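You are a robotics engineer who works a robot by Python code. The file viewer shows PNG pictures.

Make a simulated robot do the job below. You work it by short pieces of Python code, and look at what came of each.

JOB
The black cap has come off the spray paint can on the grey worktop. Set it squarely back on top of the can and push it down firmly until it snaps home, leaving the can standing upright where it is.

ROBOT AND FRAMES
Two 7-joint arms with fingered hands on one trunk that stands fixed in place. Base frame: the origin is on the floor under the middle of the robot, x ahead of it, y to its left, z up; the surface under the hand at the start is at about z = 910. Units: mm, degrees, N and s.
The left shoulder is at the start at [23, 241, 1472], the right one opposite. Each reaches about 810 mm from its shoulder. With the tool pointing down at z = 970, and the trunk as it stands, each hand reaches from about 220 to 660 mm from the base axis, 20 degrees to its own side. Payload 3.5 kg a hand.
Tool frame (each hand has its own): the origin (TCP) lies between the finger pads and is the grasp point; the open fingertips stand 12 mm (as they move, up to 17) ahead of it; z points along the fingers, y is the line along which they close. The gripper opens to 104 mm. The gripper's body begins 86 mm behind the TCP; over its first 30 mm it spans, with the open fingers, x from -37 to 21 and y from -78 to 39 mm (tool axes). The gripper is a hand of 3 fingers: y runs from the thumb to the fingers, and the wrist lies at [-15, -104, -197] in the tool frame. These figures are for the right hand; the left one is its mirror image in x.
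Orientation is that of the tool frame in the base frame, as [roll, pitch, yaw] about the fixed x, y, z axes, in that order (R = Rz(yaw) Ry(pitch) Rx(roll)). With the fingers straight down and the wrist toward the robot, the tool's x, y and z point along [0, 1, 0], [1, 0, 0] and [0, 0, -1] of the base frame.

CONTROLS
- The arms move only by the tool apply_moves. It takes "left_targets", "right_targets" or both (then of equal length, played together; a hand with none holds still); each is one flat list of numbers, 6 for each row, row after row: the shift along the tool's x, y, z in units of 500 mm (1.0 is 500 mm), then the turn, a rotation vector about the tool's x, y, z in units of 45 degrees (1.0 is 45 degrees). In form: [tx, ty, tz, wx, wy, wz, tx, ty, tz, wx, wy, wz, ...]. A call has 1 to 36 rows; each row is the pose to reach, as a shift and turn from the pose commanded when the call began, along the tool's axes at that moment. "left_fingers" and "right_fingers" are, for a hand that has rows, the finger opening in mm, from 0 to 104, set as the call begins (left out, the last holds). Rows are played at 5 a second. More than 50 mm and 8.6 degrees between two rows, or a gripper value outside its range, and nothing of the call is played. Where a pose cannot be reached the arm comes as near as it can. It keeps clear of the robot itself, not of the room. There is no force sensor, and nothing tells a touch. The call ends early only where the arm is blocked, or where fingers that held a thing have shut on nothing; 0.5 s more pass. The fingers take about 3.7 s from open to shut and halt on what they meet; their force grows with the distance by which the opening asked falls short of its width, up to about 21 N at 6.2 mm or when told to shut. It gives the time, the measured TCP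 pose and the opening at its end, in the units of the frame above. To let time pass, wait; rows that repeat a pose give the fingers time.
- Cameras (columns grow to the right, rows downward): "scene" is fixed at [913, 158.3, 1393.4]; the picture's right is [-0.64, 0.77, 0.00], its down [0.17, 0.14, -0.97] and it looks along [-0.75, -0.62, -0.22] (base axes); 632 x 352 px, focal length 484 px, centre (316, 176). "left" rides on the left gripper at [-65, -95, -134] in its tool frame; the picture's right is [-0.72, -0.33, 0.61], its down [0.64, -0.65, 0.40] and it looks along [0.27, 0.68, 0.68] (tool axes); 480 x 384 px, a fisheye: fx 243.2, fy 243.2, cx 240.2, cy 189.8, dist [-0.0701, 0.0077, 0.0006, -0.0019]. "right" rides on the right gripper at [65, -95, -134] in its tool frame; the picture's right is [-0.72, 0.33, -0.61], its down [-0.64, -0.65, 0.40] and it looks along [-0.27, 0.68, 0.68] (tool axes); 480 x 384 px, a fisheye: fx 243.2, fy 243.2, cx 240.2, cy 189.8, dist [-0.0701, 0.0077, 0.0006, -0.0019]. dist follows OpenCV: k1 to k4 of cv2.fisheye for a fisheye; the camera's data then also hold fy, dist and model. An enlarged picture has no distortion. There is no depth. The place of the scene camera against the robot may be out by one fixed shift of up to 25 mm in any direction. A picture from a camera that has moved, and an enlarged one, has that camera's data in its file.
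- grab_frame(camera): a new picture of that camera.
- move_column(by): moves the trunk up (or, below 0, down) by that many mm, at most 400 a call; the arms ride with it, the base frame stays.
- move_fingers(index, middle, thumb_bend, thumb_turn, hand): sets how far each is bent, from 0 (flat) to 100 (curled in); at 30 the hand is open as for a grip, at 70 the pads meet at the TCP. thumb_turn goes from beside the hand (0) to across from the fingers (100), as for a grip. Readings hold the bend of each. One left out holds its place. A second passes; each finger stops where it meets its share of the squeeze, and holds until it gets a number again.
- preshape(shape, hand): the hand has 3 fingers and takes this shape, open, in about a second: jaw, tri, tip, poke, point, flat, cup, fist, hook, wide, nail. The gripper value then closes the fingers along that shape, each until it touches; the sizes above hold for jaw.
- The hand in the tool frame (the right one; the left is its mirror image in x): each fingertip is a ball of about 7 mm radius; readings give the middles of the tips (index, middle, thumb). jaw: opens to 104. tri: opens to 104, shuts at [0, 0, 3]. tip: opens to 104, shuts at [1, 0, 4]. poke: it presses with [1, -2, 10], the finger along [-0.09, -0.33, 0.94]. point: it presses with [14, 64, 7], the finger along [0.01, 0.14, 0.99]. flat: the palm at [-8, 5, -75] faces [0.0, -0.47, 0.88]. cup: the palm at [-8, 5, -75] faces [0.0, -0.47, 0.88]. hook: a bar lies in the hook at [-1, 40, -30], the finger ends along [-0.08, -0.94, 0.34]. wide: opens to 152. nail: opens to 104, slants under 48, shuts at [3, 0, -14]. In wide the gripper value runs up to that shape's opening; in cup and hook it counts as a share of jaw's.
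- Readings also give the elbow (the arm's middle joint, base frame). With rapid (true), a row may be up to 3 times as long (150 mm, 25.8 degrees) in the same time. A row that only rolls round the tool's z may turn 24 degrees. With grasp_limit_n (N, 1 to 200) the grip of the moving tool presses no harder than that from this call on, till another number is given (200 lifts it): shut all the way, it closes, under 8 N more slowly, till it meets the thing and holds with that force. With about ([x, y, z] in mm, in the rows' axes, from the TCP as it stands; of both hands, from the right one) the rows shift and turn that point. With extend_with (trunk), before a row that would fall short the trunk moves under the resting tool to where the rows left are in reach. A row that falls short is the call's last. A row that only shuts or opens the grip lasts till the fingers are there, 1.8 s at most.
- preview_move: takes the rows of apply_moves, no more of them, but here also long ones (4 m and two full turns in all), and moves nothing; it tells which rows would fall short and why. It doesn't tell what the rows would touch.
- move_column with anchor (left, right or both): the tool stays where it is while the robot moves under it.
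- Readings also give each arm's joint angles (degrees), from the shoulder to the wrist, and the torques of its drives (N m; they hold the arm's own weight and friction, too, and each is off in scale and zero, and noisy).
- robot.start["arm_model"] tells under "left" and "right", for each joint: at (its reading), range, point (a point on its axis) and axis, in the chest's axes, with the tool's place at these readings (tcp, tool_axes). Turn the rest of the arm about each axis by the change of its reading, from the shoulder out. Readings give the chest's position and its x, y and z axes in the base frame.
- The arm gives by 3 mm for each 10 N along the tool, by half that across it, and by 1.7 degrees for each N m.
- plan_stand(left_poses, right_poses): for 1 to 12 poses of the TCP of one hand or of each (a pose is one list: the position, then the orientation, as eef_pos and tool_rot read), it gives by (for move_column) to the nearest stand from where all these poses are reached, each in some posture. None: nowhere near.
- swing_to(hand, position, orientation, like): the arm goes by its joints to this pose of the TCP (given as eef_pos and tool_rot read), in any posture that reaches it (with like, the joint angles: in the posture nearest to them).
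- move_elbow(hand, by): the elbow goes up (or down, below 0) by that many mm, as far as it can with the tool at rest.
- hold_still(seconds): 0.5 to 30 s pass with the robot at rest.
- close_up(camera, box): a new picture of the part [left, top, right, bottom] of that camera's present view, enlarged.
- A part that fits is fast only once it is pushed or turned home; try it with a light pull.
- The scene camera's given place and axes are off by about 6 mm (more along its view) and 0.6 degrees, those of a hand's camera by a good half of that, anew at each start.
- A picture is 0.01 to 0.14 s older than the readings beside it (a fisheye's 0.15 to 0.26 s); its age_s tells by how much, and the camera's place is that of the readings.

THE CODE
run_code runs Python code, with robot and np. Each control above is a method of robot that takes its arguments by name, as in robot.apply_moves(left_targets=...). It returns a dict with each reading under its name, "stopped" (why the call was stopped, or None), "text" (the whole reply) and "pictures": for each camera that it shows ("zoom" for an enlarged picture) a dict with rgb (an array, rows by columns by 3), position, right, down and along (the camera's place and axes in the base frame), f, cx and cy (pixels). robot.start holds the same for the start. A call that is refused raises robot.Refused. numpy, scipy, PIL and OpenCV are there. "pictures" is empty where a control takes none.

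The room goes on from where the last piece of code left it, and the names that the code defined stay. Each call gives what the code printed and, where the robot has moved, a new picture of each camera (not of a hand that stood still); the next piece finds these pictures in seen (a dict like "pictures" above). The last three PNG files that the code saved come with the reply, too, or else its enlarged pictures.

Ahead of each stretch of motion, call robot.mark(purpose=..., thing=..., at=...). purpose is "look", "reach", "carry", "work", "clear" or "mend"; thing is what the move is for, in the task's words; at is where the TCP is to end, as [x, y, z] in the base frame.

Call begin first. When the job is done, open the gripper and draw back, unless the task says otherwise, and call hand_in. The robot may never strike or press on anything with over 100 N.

Request:
begin()

```text
The code runs in /workdir/runs/start0.
time: 0.0
left_eef_pos: [482.2, -52.5, 1390.8]
left_tool_rot: [-180.0, 0.0, 90.1]
left_opening: 103.6
left_shape: jaw
left_bend: [30.0, 30.0, 30.0, 97.0]
left_fingertips: [[-6.1, 57.8, 2.4], [11.0, 59.1, 3.9], [-0.4, -59.3, 2.1]]
left_joint angles: [101.7, 3.7, -81.5, 85.5, -116.3, 94.1, -101.1]
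left_joint torques: [12.76, 0.82, 6.47, -0.24, -0.57, -0.12, 0.1]
left_elbow: [318.8, 229.1, 1533.5]
right_eef_pos: [319.0, -468.6, 1284.7]
right_tool_rot: [-180.0, 0.0, 90.0]
right_opening: 103.4
right_shape: jaw
right_bend: [30.0, 30.0, 30.0, 97.0]
right_fingertips: [[5.5, 57.7, 2.7], [-11.2, 59.0, 4.3], [0.1, -59.7, 2.1]]
right_joint angles: [-1.2, 144.0, -44.4, 127.3, 71.3, 6.7, 54.4]
right_joint torques: [4.73, 8.4, 2.46, -2.29, 0.1, 0.36, 0.03]
right_elbow: [51.4, -434.1, 1700.7]
trunk travel left (down, up): [-566.0, 188.0]
chest position: [4.3, 0.6, 1472.3]
chest axes: [[1.0, 0.0, -0.0094], [0.0, 1.0, 0.0], [0.0094, 0.0, 1.0]]
at 0 s; pictures: scene, right, left
```

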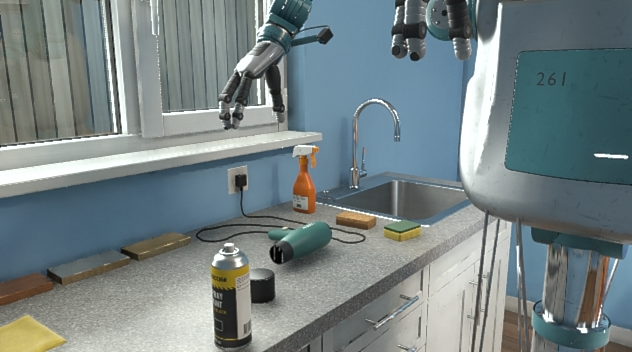

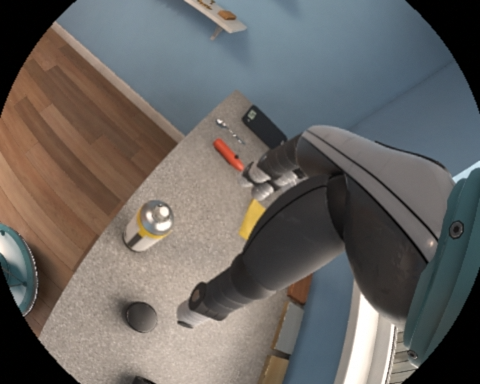

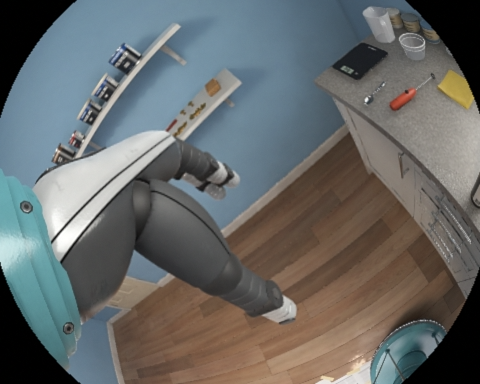

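```python
import numpy as np, cv2, json
from PIL import Image
s=robot.start
print(s.keys())
for k,v in s['pictures'].items():
    print(k,{a:(b if a!='rgb' else b.shape) for a,b in v.items()})
print(json.dumps(s['arm_model'],default=lambda o:o.tolist()))
r=robot.close_up(camera='scene',box=[180,230,320,352])
z=r['pictures']['zoom']; print({a:(b if a!='rgb' else b.shape) for a,b in z.items()})
Z1=z
r=robot.close_up(camera='right',box=[100,185,200,345])
z=r['pictures']['zoom']; print({a:(b if a!='rgb' else b.shape) for a,b in z.items()})
Z2=z
print(r['text'])
```

```text
dict_keys(['stopped', 'text', 'time', 'left_eef_pos', 'left_tool_rot', 'left_opening', 'left_shape', 'left_bend', 'left_fingertips', 'left_joint angles', 'left_joint torques', 'left_elbow', 'right_eef_pos', 'right_tool_rot', 'right_opening', 'right_shape', 'right_bend', 'right_fingertips', 'right_joint angles', 'right_joint torques', 'right_elbow', 'trunk travel left (down, up)', 'chest position', 'chest axes', 'pictures', 'arm_model'])
scene {'position': array([ 913. ,  158.3, 1393.4]), 'right': array([-0.6392,  0.769 ,  0.    ]), 'down': array([ 0.1708,  0.1419, -0.975 ]), 'along': array([-0.7498, -0.6232, -0.222 ]), 'f': 483.6, 'cx': 316.0, 'cy': 176.0, 'age_s': 0.025, 'rgb': (352, 632, 3)}
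right {'position': array([ 224.1, -404.1, 1419.5]), 'right': array([ 0.3273, -0.7193,  0.6128]), 'down': array([-0.6528, -0.641 , -0.4037]), 'along': array([ 0.6832, -0.2679, -0.6793]), 'f': 243.2, 'cx': 240.2, 'cy': 189.8, 'fy': 243.2, 'dist': array([-0.0701,  0.0077,  0.0006, -0.0019]), 'model': 'fisheye', 'age_s': 0.237, 'rgb': (384, 480, 3)}
left {'position': array([ 388.2, -116.5, 1526. ]), 'right': array([-0.3242, -0.7205, -0.6131]), 'down': array([-0.6538,  0.639 , -0.4052]), 'along': array([ 0.6837,  0.2695, -0.6782]), 'f': 243.2, 'cx': 240.2, 'cy': 189.8, 'fy': 243.2, 'dist': array([-0.0701,  0.0077,  0.0006, -0.0019]), 'model': 'fisheye', 'age_s': 0.183, 'rgb': (384, 480, 3)}
{"left": {"at": [101.68, 3.74, -81.49, 85.51, -116.32, 94.07, -101.08], "range": [[-66.0, 170.0], [-23.0, 147.0], [-147.0, 147.0], [2.0, 144.0], [-164.0, 164.0], [-115.0, 115.0], [-172.0, 172.0]], "point": [[20.0, 173.5, 0.0], [20.0, 240.5, 0.0], [108.4, 246.4, 18.3], [315.7, 231.9, 65.5], [353.3, 148.7, 86.4], [374.1, -36.5, 119.2], [407.6, -36.5, 75.6]], "axis": [[0.0, -1.0, 0.0], [-0.2025, 0.0, 0.9793], [-0.9772, -0.0653, -0.2021], [0.2097, -0.1476, -0.9665], [-0.1096, 0.9788, -0.1733], [0.7778, 0.193, 0.5981], [-0.6095, -0.0004, 0.7928]], "slides": [false, false, false, false, false, false, false], "tcp": [480.5, -51.6, -77.1], "tool_axes": [[-0.001, 1.0, -0.0002], [1.0, 0.001, 0.0097], [0.0097, -0.0002, -1.0]]}, "right": {"at": [-1.18, 144.01, -44.45, 127.27, 71.27, 6.73, 54.36], "range": [[-66.0, 170.0], [-23.0, 147.0], [-147.0, 147.0], [2.0, 144.0], [-164.0, 164.0], [-115.0, 115.0], [-172.0, 172.0]], "point": [[20.0, -173.5, 0.0], [20.0, -240.5, 0.0], [21.5, -293.7, 73.2], [45.3, -434.0, 231.7], [107.0, -465.8, 169.0], [211.4, -483.8, 12.0], [244.9, -483.8, -31.6]], "axis": [[0.0, -1.0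, 0.0], [-0.9998, 0.0, 0.0206], [0.0167, -0.5876, 0.809], [0.7088, 0.5776, 0.4049], [0.5511, -0.0951, -0.829], [0.6446, -0.5824, 0.4953], [0.6094, 0.0001, -0.7929]], "slides": [false, false, false, false, false, false, false], "tcp": [317.7, -468.7, -184.2], "tool_axes": [[-0.0004, 1.0, -0.0002], [1.0, 0.0004, 0.0095], [0.0095, -0.0002, -1.0]]}}
{'position': array([ 913. ,  158.3, 1393.4]), 'right': array([-0.6392,  0.769 ,  0.    ]), 'down': array([ 0.1708,  0.1419, -0.975 ]), 'along': array([-0.7498, -0.6232, -0.222 ]), 'f': 1395.2, 'cx': 506.4, 'cy': -155.8, 'age_s': 0.025, 'rgb': (352, 632, 3)}
{'position': array([ 224.1, -404.1, 1419.5]), 'right': array([ 0.3273, -0.7193,  0.6128]), 'down': array([-0.6528, -0.641 , -0.4037]), 'along': array([ 0.6832, -0.2679, -0.6793]), 'f': 492.7, 'cx': 492.7, 'cy': 11.2, 'age_s': 0.237, 'rgb': (480, 480, 3)}
2.03 times; it has an f, cx and cy of its own
at 0 s; pictures: 002_zoom.png, 003_zoom.png
```

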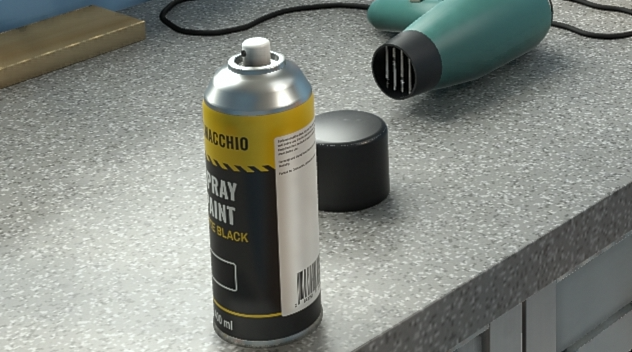

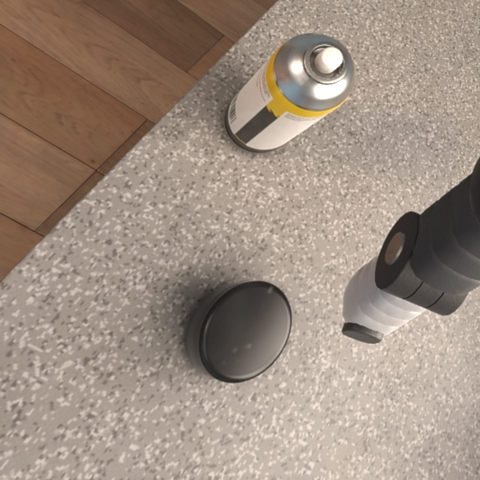

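```python
def cu(cam,box,name=None):
    r=robot.close_up(camera=cam,box=box); z=r['pictures']['zoom']
    print(cam,box,z['f'],z['cx'],z['cy'],z['rgb'].shape)
    return z
A1=cu('scene',[180,235,290,297])
A2=cu('scene',[205,255,315,317])
A3=cu('scene',[180,290,290,352])
B1=cu('right',[110,185,190,265])
B2=cu('right',[100,280,180,360])
def save(z,name,sc=2):
    im=Image.fromarray(z['rgb']); im=im.resize((im.width*sc,im.height*sc),Image.LANCZOS); im.save(name)
for n,z in dict(A1=A1,A2=A2,A3=A3,B1=B1,B2=B2).items(): save(z,n+'.png')
```

```text
scene [180, 235, 290, 297] 2745.4 775.9 -335.0 (352, 632, 3)
scene [205, 255, 315, 317] 2745.4 633.9 -448.5 (352, 632, 3)
scene [180, 290, 290, 352] 2745.4 775.9 -647.2 (352, 632, 3)
right [110, 185, 190, 265] 1119.2 714.7 46.0 (480, 480, 3)
right [100, 280, 180, 360] 678.1 641.8 -274.2 (480, 480, 3)
at 0 s; pictures: A3.png, B1.png, B2.png
```

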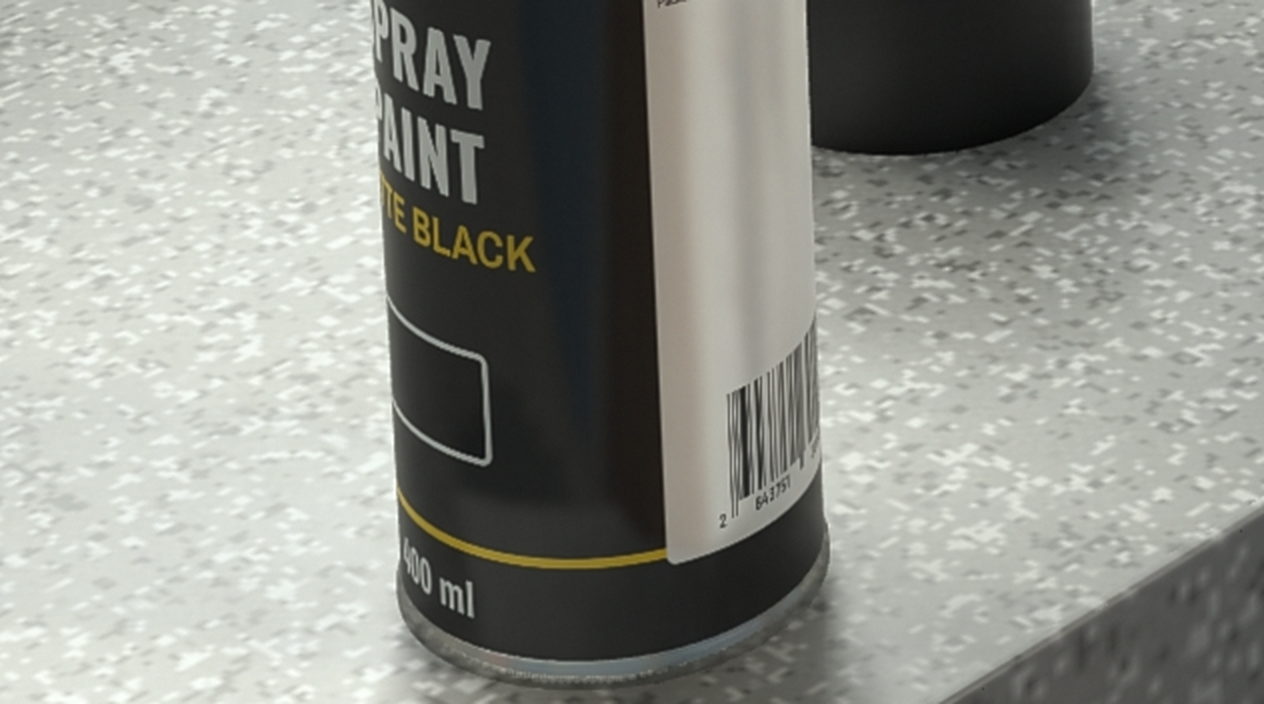

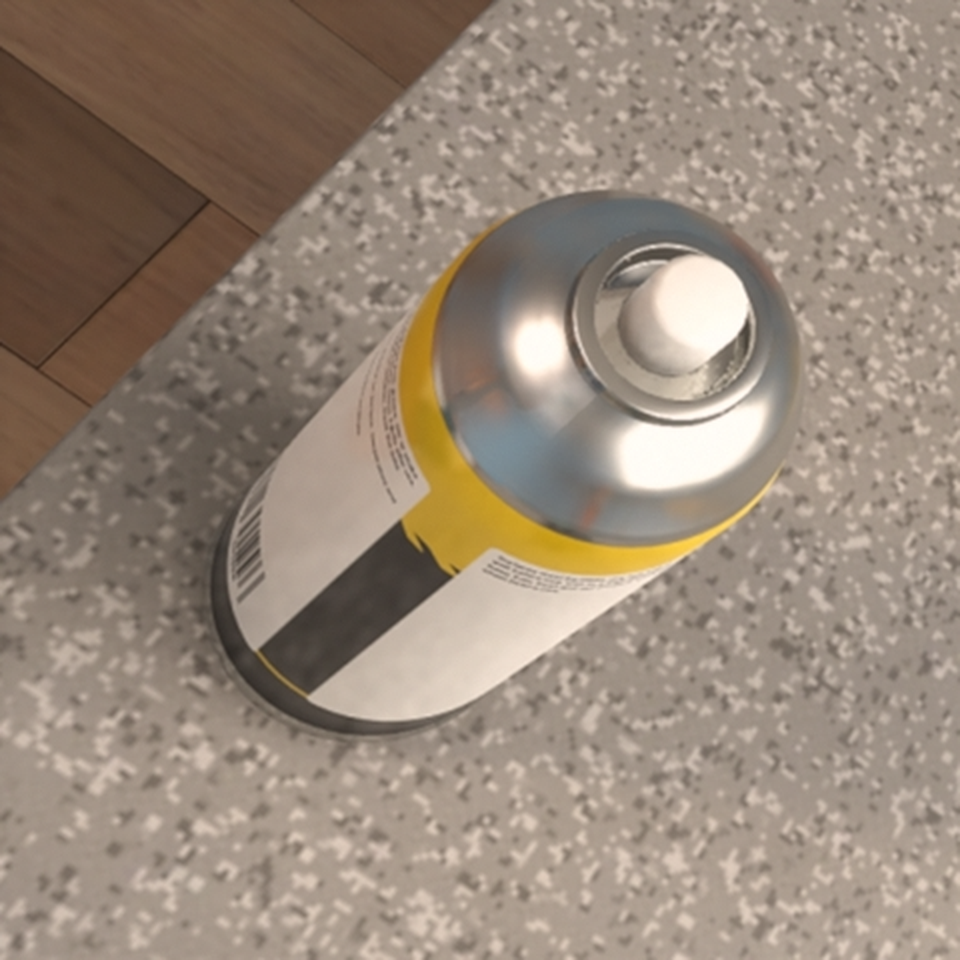

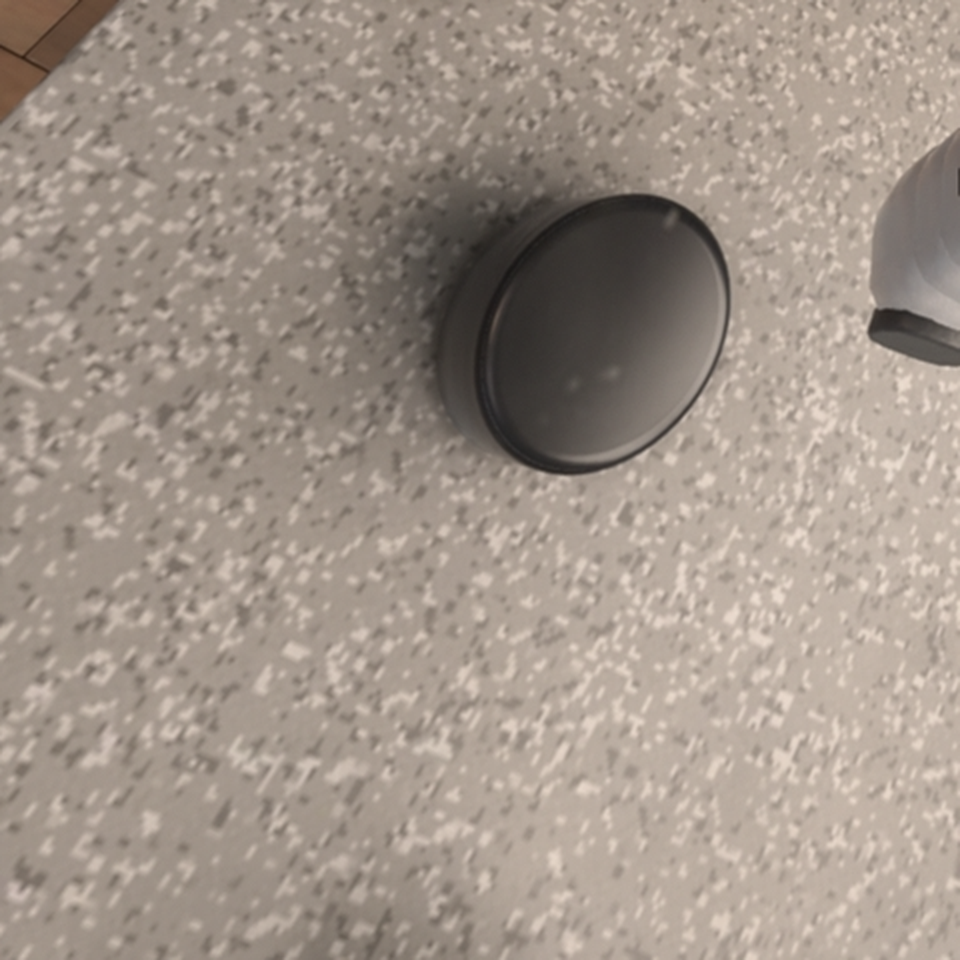

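View /workdir/runs/start0/A1.png

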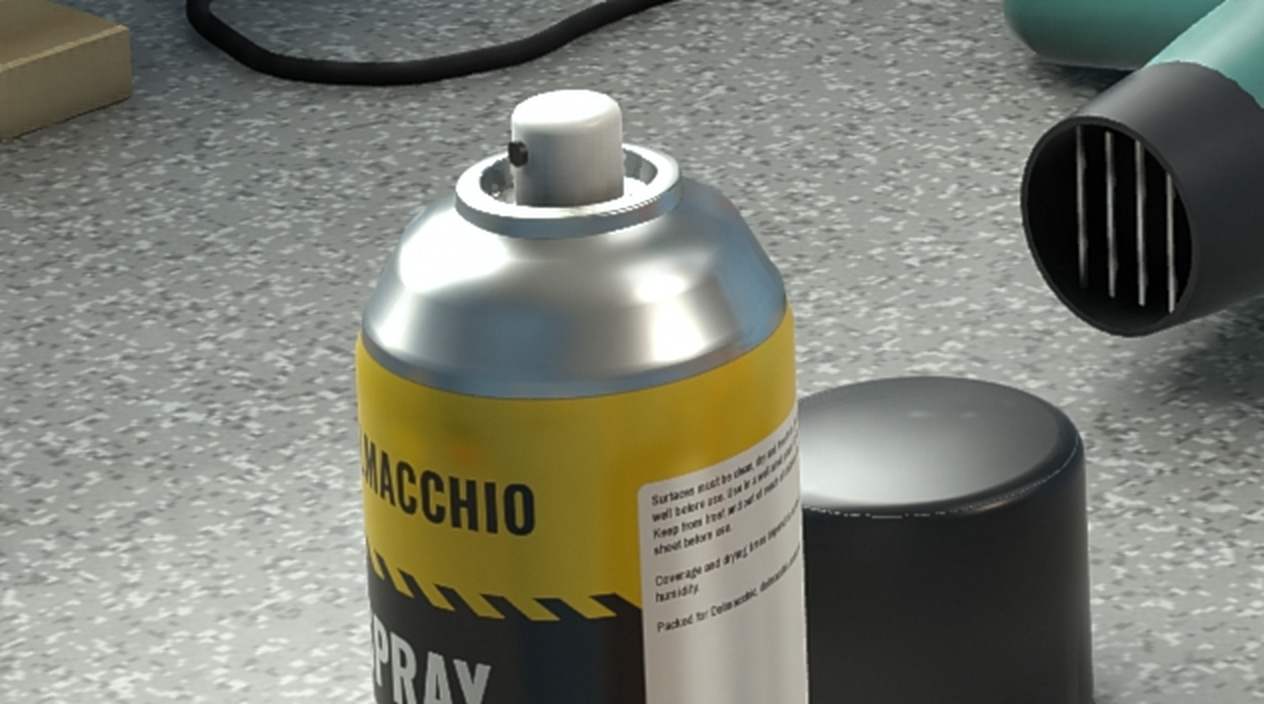

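View /workdir/runs/start0/A2.png

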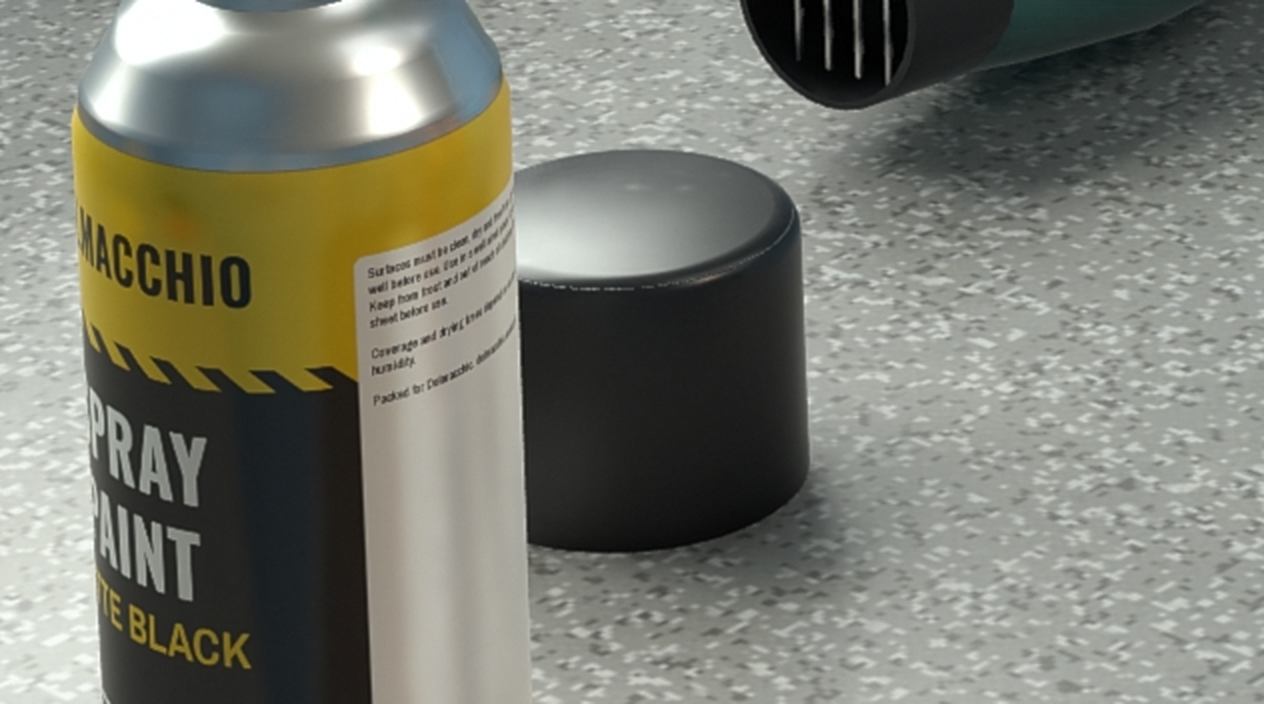

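```python
from scipy.optimize import least_squares
from scipy.spatial.transform import Rotation as Rot
def axes(z): return np.array([z['right'],z['down'],z['along']]).T
def ray(z,u,v):
    if z.get('model')=='fisheye':
        K=np.array([[z['f'],0,z['cx']],[0,z['fy'],z['cy']],[0,0,1]])
        p=cv2.fisheye.undistortPoints(np.array([[[u,v]]],float),K,np.array(z['dist']))[0,0]
        d=np.array([p[0],p[1],1])
    else: d=np.array([(u-z['cx'])/z['f'],(v-z['cy'])/z['f'],1])
    d=axes(z)@d; return d/np.linalg.norm(d)
def proj(z,P):
    P=np.atleast_2d(P).astype(float); c=(P-z['position'])@axes(z)
    if z.get('model')=='fisheye':
        rr=np.hypot(c[:,0],c[:,1]); th=np.arctan2(rr,c[:,2]); k=z['dist']
        td=th*(1+k[0]*th**2+k[1]*th**4+k[2]*th**6+k[3]*th**8)
        return np.c_[z['cx']+z['f']*td*c[:,0]/rr, z['cy']+z['f']*td*c[:,1]/rr]
    return np.c_[z['cx']+z['f']*c[:,0]/c[:,2], z['cy']+z['f']*c[:,1]/c[:,2]]
def hit(z,u,v,h):
    d=ray(z,u,v); return z['position']+d*(h-z['position'][2])/d[2]
def circ(z,pts,h,sc=2):
    P=np.array([hit(z,u/sc,v/sc,h)[:2] for u,v in pts])
    r=least_squares(lambda p:np.linalg.norm(P-p[:2],axis=1)-p[2],[*P.mean(0),30])
    return r.x.round(1),np.abs(r.fun).max().round(2)
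def tri(obs):
    A=np.zeros((3,3));b=np.zeros(3)
    for z,u,v in obs:
        d=ray(z,u,v);M=np.eye(3)-np.outer(d,d);A+=M;b+=M@z['position']
    P=np.linalg.solve(A,b)
    return P.round(1),[round(float(np.linalg.norm(np.cross(P-z['position'],ray(z,u,v)))),1) for z,u,v in obs]
print('nozzle',tri([(A1,283,54),(B1,351.5,150)]))
labA=[(360,335),(400,372),(480,393),(560,399),(640,392),(720,368),(770,335),(788,305)]
labB=[(435,350),(445,420),(480,480),(540,525),(620,546),(700,537),(750,505),(450,280),(490,232)]
botA=[(400,605),(440,655),(520,682),(600,689),(700,675),(780,635),(825,580)]
botB=[(211,600),(230,665),(280,715),(370,741),(440,728),(215,555)]
for h in (900,910,920): print('bot',h,circ(A3,botA,h),circ(B1,botB,h))
for h in (1040,1050,1060,1070): print('lab',h,circ(A1,labA,h),circ(B1,labB,h))
capbotA=[(530,545),(600,552),(680,545),(750,523),(795,495),(808,470)]
for h in (900,910,920): print('capbot',h,circ(A2,capbotA,h))
captopB=[(640,195),(700,222),(731,300),(712,375),(650,447),(570,474),(510,450),(476,370),(495,295),(560,218)]
for h in (950,955,960): print('captop',h,circ(B2,captopB,h))
captopA=[(520,283),(600,289),(680,283),(750,260),(790,225),(795,205),(760,170),(650,150),(560,160),(520,173)]
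for h in (950,955,960,965): print('captopA',h,circ(A2,captopA,h))
```

```text
nozzle (array([ 411.1, -441.8, 1097.1]), [6.3, 6.3])
bot 900 (array([ 392.3, -471.9,   34.7]), np.float64(0.75)) (array([ 414.8, -439.7,   34.2]), np.float64(0.13))
bot 910 (array([ 402.8, -459.1,   34. ]), np.float64(0.73)) (array([ 411.2, -439. ,   33.5]), np.float64(0.13))
bot 920 (array([ 413.4, -446.4,   33.3]), np.float64(0.72)) (array([ 407.5, -438.3,   32.9]), np.float64(0.13))
lab 1040 (array([ 373. , -496.1,   34. ]), np.float64(0.85)) (array([ 419. , -439.5,   33.3]), np.float64(0.33))
lab 1050 (array([ 388.3, -477.6,   33.1]), np.float64(0.82)) (array([ 413.8, -438.6,   32.5]), np.float64(0.33))
lab 1060 (array([ 403.6, -459.1,   32.1]), np.float64(0.8)) (array([ 408.7, -437.7,   31.6]), np.float64(0.32))
lab 1070 (array([ 418.9, -440.6,   31.2]), np.float64(0.78)) (array([ 403.6, -436.7,   30.7]), np.float64(0.31))
capbot 900 (array([ 239.6, -563.2,   35.8]), np.float64(0.4))
capbot 910 (array([ 253.2, -548.6,   35.1]), np.float64(0.39))
capbot 920 (array([ 266.9, -533.9,   34.4]), np.float64(0.38))
captop 950 (array([ 261.4, -526.7,   32.6]), np.float64(0.49))
captop 955 (array([ 261. , -525.4,   32.2]), np.float64(0.49))
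captop 960 (array([ 260.6, -524.1,   31.9]), np.float64(0.48))
captopA 950 (array([ 236.9, -563.9,   32. ]), np.float64(1.29))
captopA 955 (array([ 244.5, -555.8,   31.7]), np.float64(1.28))
captopA 960 (array([ 252.1, -547.6,   31.3]), np.float64(1.26))
captopA 965 (array([ 259.8, -539.5,   31. ]), np.float64(1.25))
at 0 s; pictures: none, as the robot has not moved
```

```python
def Rm(rpy): return Rot.from_euler('xyz',rpy,degrees=True).as_matrix()
cmdP=np.array(s['right_eef_pos'],float); cmdR=Rm([180,0,90])
def rows_for(poses,P0=None,R0=None):
    P0=cmdP if P0 is None else P0; R0=cmdR if R0 is None else R0
    out=[]
    for P,R in poses:
        out+=list(R0.T@(np.array(P,float)-P0)/500)+list(np.degrees(Rot.from_matrix(R0.T@R).as_rotvec())/45)
    return [float(x) for x in out]
Rd=Rm([180,0,90])
print('dryer',hit(s['pictures']['scene'],278,254,945)+[8,21,0])
r=robot.preview_move(right_targets=rows_for([([261,-523,1010],Rd),([261,-523,938],Rd),([261,-523,1050],Rd),([300,-500,1150],Rd),([411,-437,1150],Rd),([411,-437,1070],Rd)]))
print(r['text'])
```

```text
dryer [ 126.45921387 -601.89713018  945.        ]
every row is in reach
right fingertips at the last pose, as now bent (base frame): [[469.0, -431.0, 1067.0], [470.0, -448.0, 1066.0], [352.0, -437.0, 1068.0]]
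at 0 s; pictures: scene
```

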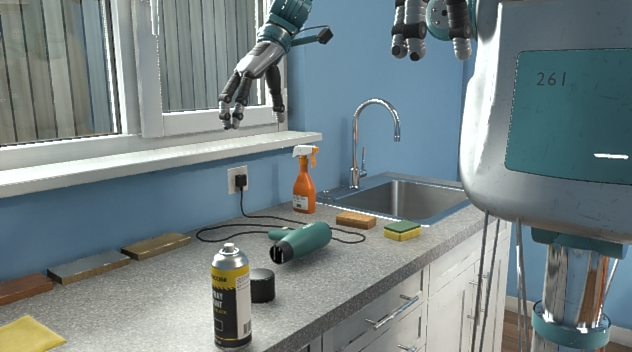

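```python
def show(r):
    for k in ('stopped','time','right_eef_pos','right_tool_rot','right_opening','right_bend','right_fingertips','right_joint angles','right_joint torques','right_elbow','chest position'):
        print(k,r.get(k))
LOG=[]
def play(poses,**kw):
    global cmdP,cmdR
    r=robot.apply_moves(right_targets=rows_for(poses),**kw)
    cmdP=np.array(poses[-1][0],float); cmdR=poses[-1][1]
    LOG.append((cmdP.copy(),r)); print('cmd',cmdP); show(r); return r
def line(P1,n,R1=None,P0=None,R0=None):
    P0=cmdP if P0 is None else np.array(P0,float); R0=cmdR if R0 is None else R0; R1=R0 if R1 is None else R1
    w=Rot.from_matrix(R0.T@R1).as_rotvec(); out=[]
    for i in range(1,n+1):
        t=i/n; t=0.5*t+0.5*(3*t*t-2*t**3)
        out.append((P0+(np.array(P1,float)-P0)*t,R0@Rot.from_rotvec(w*t).as_matrix()))
    return out
robot.mark(purpose='reach',thing='black cap',at=[261,-523,938])
r1=play(line([261,-523,1000],9))
```

```text
cmd [ 261. -523. 1000.]
stopped None
time 2.4
right_eef_pos [261.1, -523.3, 999.2]
right_tool_rot [-180.0, 0.0, 90.1]
right_opening 103.7
right_bend [30.0, 30.0, 30.0, 97.0]
right_fingertips [[5.5, 57.7, 2.7], [-11.2, 59.0, 4.3], [0.1, -59.7, 2.1]]
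right_joint angles [83.0, 91.1, -145.9, 97.3, -58.5, -12.3, 146.9]
right_joint torques [2.42, 1.5, 3.28, 0.26, 0.1, -0.45, 0.0]
right_elbow [31.2, -539.7, 1447.2]
chest position [4.6, 0.6, 1471.8]
at 2 s; pictures: scene, right
```

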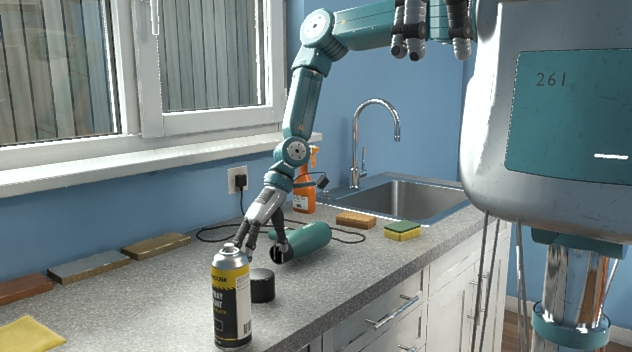

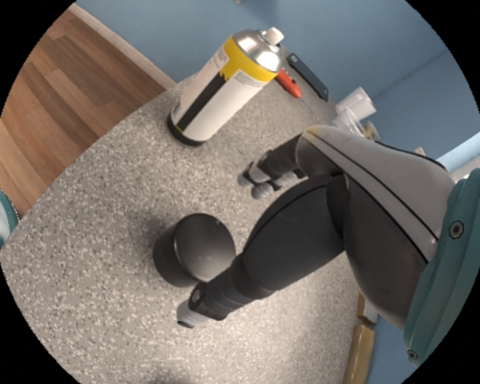

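```python
F1=seen['right']
C1=cu('right',[140,195,250,305])
C2=cu('right',[205,15,300,110])
C3=cu('right',[150,65,245,160])
for n,z in dict(C1=C1,C2=C2,C3=C3).items(): save(z,n+'.png'); print(z['position'],z['along'])
```

```text
right [140, 195, 250, 305] 876.5 437.1 -18.9 (480, 480, 3)
right [205, 15, 300, 110] 779.6 185.4 747.7 (480, 480, 3)
right [150, 65, 245, 160] 969.3 445.8 599.4 (480, 480, 3)
[ 164.9 -458.4 1133.7] [ 0.6844 -0.2677 -0.6782]
[ 164.9 -458.4 1133.7] [ 0.6844 -0.2677 -0.6782]
[ 164.9 -458.4 1133.7] [ 0.6844 -0.2677 -0.6782]
at 2 s; pictures: C1.png, C2.png, C3.png
```

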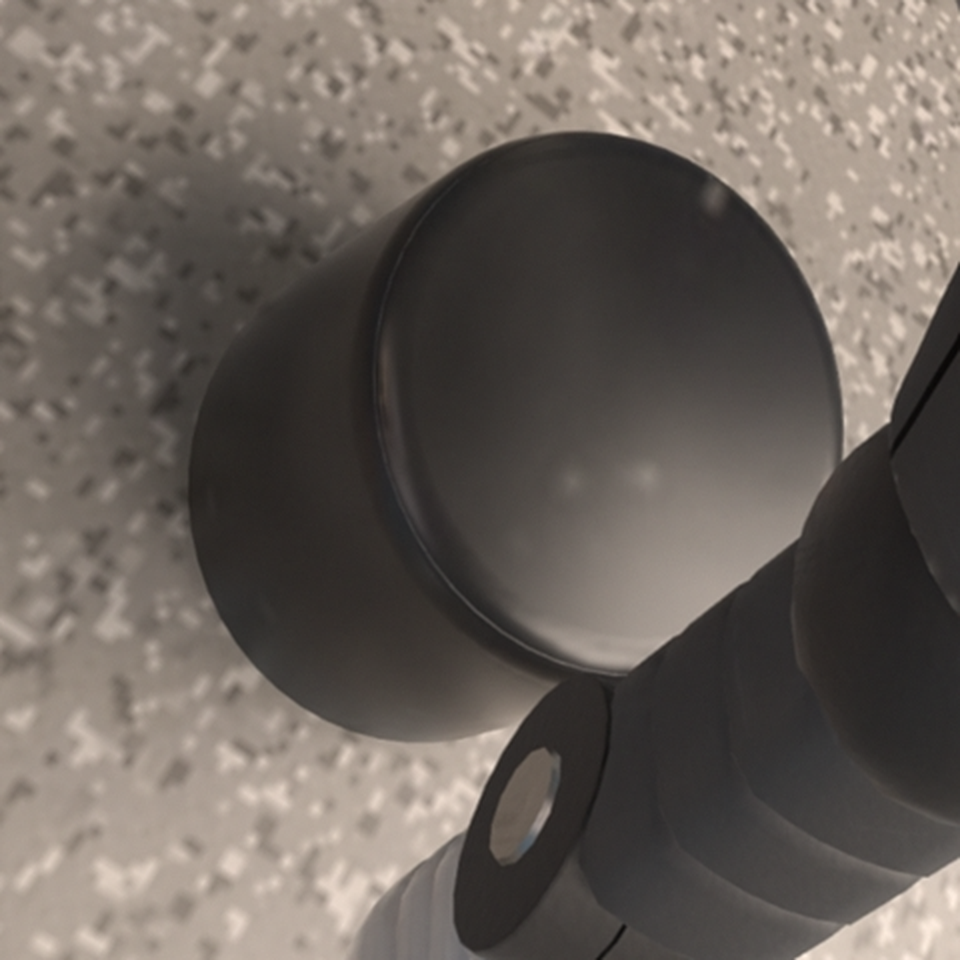

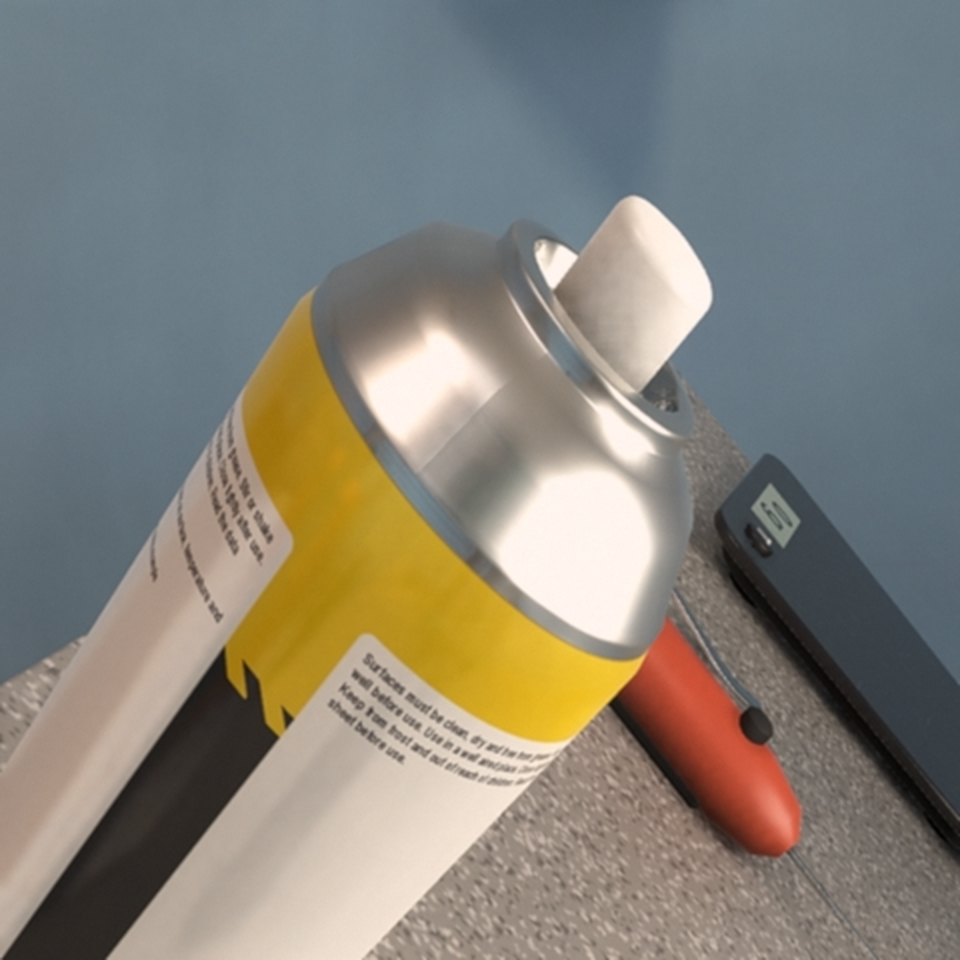

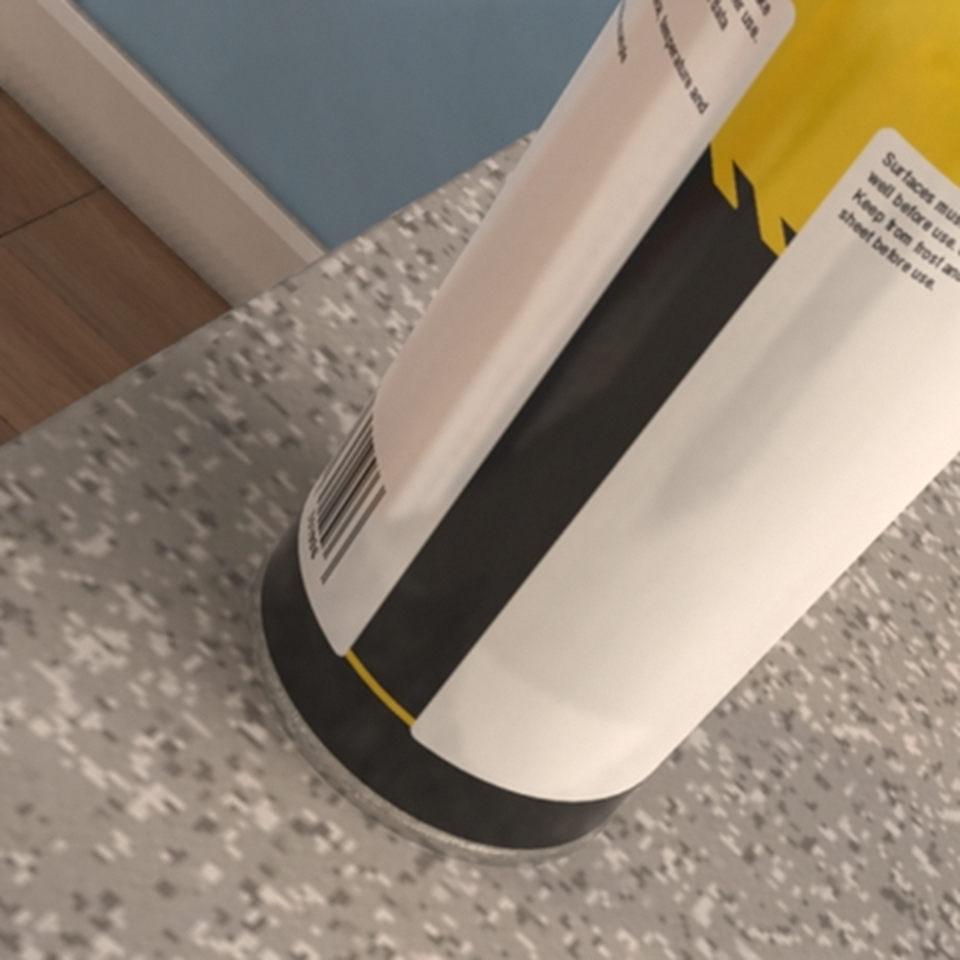

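```python
print('nozzle',tri([(C2,672/2,245/2),(B1,351.5,150)]))
print('lab corner low',tri([(C3,348/2,653/2),(B1,257/2,651/2)]),tri([(C3,414/2,723/2),(B1,308/2,696/2)]))
capbotC=[(215,372),(196,425),(188,490),(197,565),(230,635),(280,692),(340,728),(410,743),(480,735)]
captopC=[(480,158),(530,137),(580,131),(650,142),(720,180),(780,245),(822,325),(843,420)]
botC=[(250,600),(258,670),(295,748),(360,812),(430,850),(510,866),(570,856)]
labC=[(311,320),(325,370),(365,445),(420,515),(480,578),(550,632),(610,659),(640,657)]
for h in (905,910,915): print('capbot',h,circ(C1,capbotC,h),'canbot',circ(C3,botC,h),circ(B1,botB,h))
for h in (950,955,960,965): print('captop',h,circ(C1,captopC+[(400,250),(374,380),(400,515),(470,608),(560,660)],h),circ(B2,captopB,h))
for h in (1054,1056,1058,1060): print('lab',h,circ(C2,labC,h),circ(B1,labB,h))
def ortho(z,h,x0,x1,y0,y1,k=2):
    X,Y=np.meshgrid(np.arange(x0,x1,1/k),np.arange(y0,y1,1/k))
    uv=proj(z,np.c_[X.ravel(),Y.ravel(),np.full(X.size,h)]).astype(np.float32)-0.5
    return cv2.remap(z['rgb'],uv[:,0].reshape(X.shape),uv[:,1].reshape(X.shape),cv2.INTER_CUBIC)
a=ortho(Z2,910,170,480,-600,-370);b=ortho(F1,910,170,480,-600,-370)
Image.fromarray(np.vstack([a,b])).save('o.png')
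```

```text
nozzle (array([ 410.8, -437.8, 1088.2]), [0.3, 0.3])
lab corner low (array([ 378.9, -426.8,  930.7]), [0.0, 0.0]) (array([ 377.1, -439.9,  930.9]), [0.1, 0.1])
capbot 905 (array([ 263.6, -524.9,   33.4]), np.float64(0.14)) canbot (array([ 414.7, -437.5,   33.3]), np.float64(0.39)) (array([ 413. , -439.4,   33.9]), np.float64(0.13))
capbot 910 (array([ 261.5, -523.4,   32.6]), np.float64(0.14)) canbot (array([ 409.3, -438. ,   32.5]), np.float64(0.39)) (array([ 411.2, -439. ,   33.5]), np.float64(0.13))
capbot 915 (array([ 259.3, -522. ,   31.9]), np.float64(0.14)) canbot (array([ 403.8, -438.4,   31.8]), np.float64(0.38)) (array([ 409.3, -438.7,   33.2]), np.float64(0.13))
captop 950 (array([ 267.3, -526.7,   32.6]), np.float64(0.43)) (array([ 261.4, -526.7,   32.6]), np.float64(0.49))
captop 955 (array([ 264.5, -524.8,   31.7]), np.float64(0.41)) (array([ 261. , -525.4,   32.2]), np.float64(0.49))
captop 960 (array([ 261.7, -523. ,   30.8]), np.float64(0.4)) (array([ 260.6, -524.1,   31.9]), np.float64(0.48))
captop 965 (array([ 258.9, -521.1,   29.9]), np.float64(0.39)) (array([ 260.2, -522.8,   31.5]), np.float64(0.48))
lab 1054 (array([ 414.4, -437.2,   31.9]), np.float64(0.33)) (array([ 411.8, -438.2,   32.1]), np.float64(0.32))
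lab 1056 (array([ 408.2, -437.7,   31.1]), np.float64(0.32)) (array([ 410.8, -438. ,   31.9]), np.float64(0.32))
lab 1058 (array([ 401.9, -438.2,   30.3]), np.float64(0.31)) (array([ 409.7, -437.9,   31.7]), np.float64(0.32))
lab 1060 (array([ 395.6, -438.8,   29.5]), np.float64(0.3)) (array([ 408.7, -437.7,   31.6]), np.float64(0.32))
at 2 s; pictures: o.png
```

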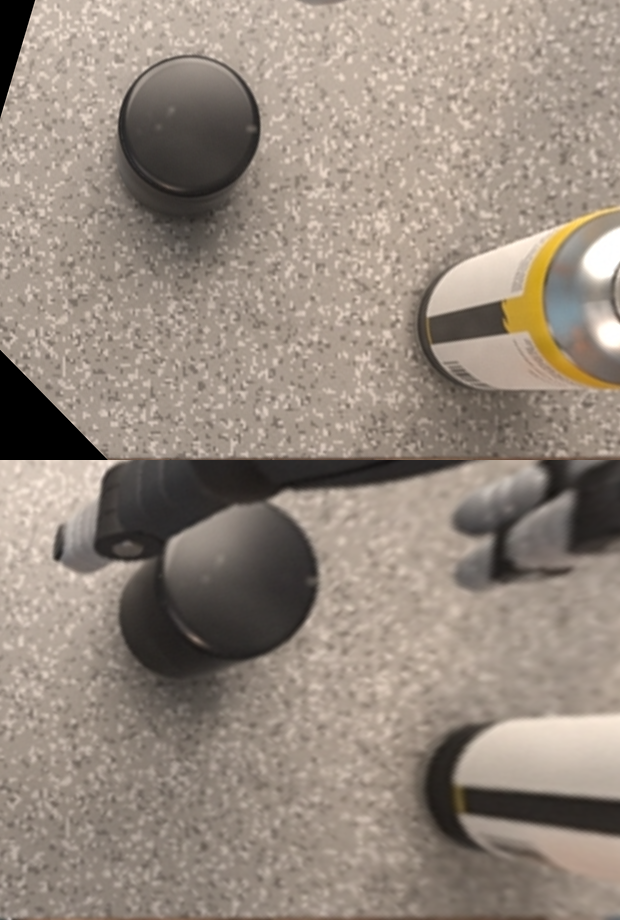

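```python
robot.mark(purpose='reach',thing='black cap',at=[262,-522,942])
r2=play(line([262,-522,942],4),right_fingers=82)
D0=cu('right',[160,160,310,310])
r3=play([(cmdP,cmdR)],right_fingers=0)
D1=cu('right',[160,160,310,310])
D2=cu('scene',[205,250,315,312])
for n,z in dict(D0=D0,D1=D1,D2=D2).items(): save(z,n+'.png')
```

```text
cmd [ 262. -522.  942.]
stopped None
time 3.7
right_eef_pos [262.8, -523.7, 941.3]
right_tool_rot [-180.0, 0.0, 90.0]
right_opening 81.5
right_bend [39.0, 38.0, 39.0, 98.0]
right_fingertips [[6.6, 48.1, 3.5], [-11.1, 47.0, 4.0], [-0.3, -47.6, 2.6]]
right_joint angles [61.9, 76.7, -138.4, 85.2, -71.2, -24.4, 170.2]
right_joint torques [5.03, 5.99, 1.67, 0.07, 0.04, -0.44, -0.06]
right_elbow [89.2, -531.3, 1409.9]
chest position [4.9, 0.4, 1472.2]
right [160, 160, 310, 310] 666.6 258.1 89.4 (480, 480, 3)
cmd [ 262. -522.  942.]
stopped None
time 5.3
right_eef_pos [262.5, -523.9, 941.6]
right_tool_rot [-180.0, 0.0, 90.0]
right_opening 54.6
right_bend [49.0, 48.0, 50.0, 100.0]
right_fingertips [[6.1, 33.7, 4.1], [-10.3, 35.6, 3.7], [0.4, -36.6, 3.5]]
right_joint angles [61.9, 76.7, -138.5, 85.3, -71.0, -24.4, 170.0]
right_joint torques [4.44, 4.96, 1.87, 0.02, -0.04, -0.54, 0.04]
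right_elbow [89.2, -531.3, 1409.9]
chest position [4.7, 0.3, 1472.2]
right [160, 160, 310, 310] 666.6 258.1 89.4 (480, 480, 3)
scene [205, 250, 315, 312] 2745.4 633.9 -420.1 (352, 632, 3)
at 5 s; pictures: scene, right, D0.png, D1.png, D2.png
```

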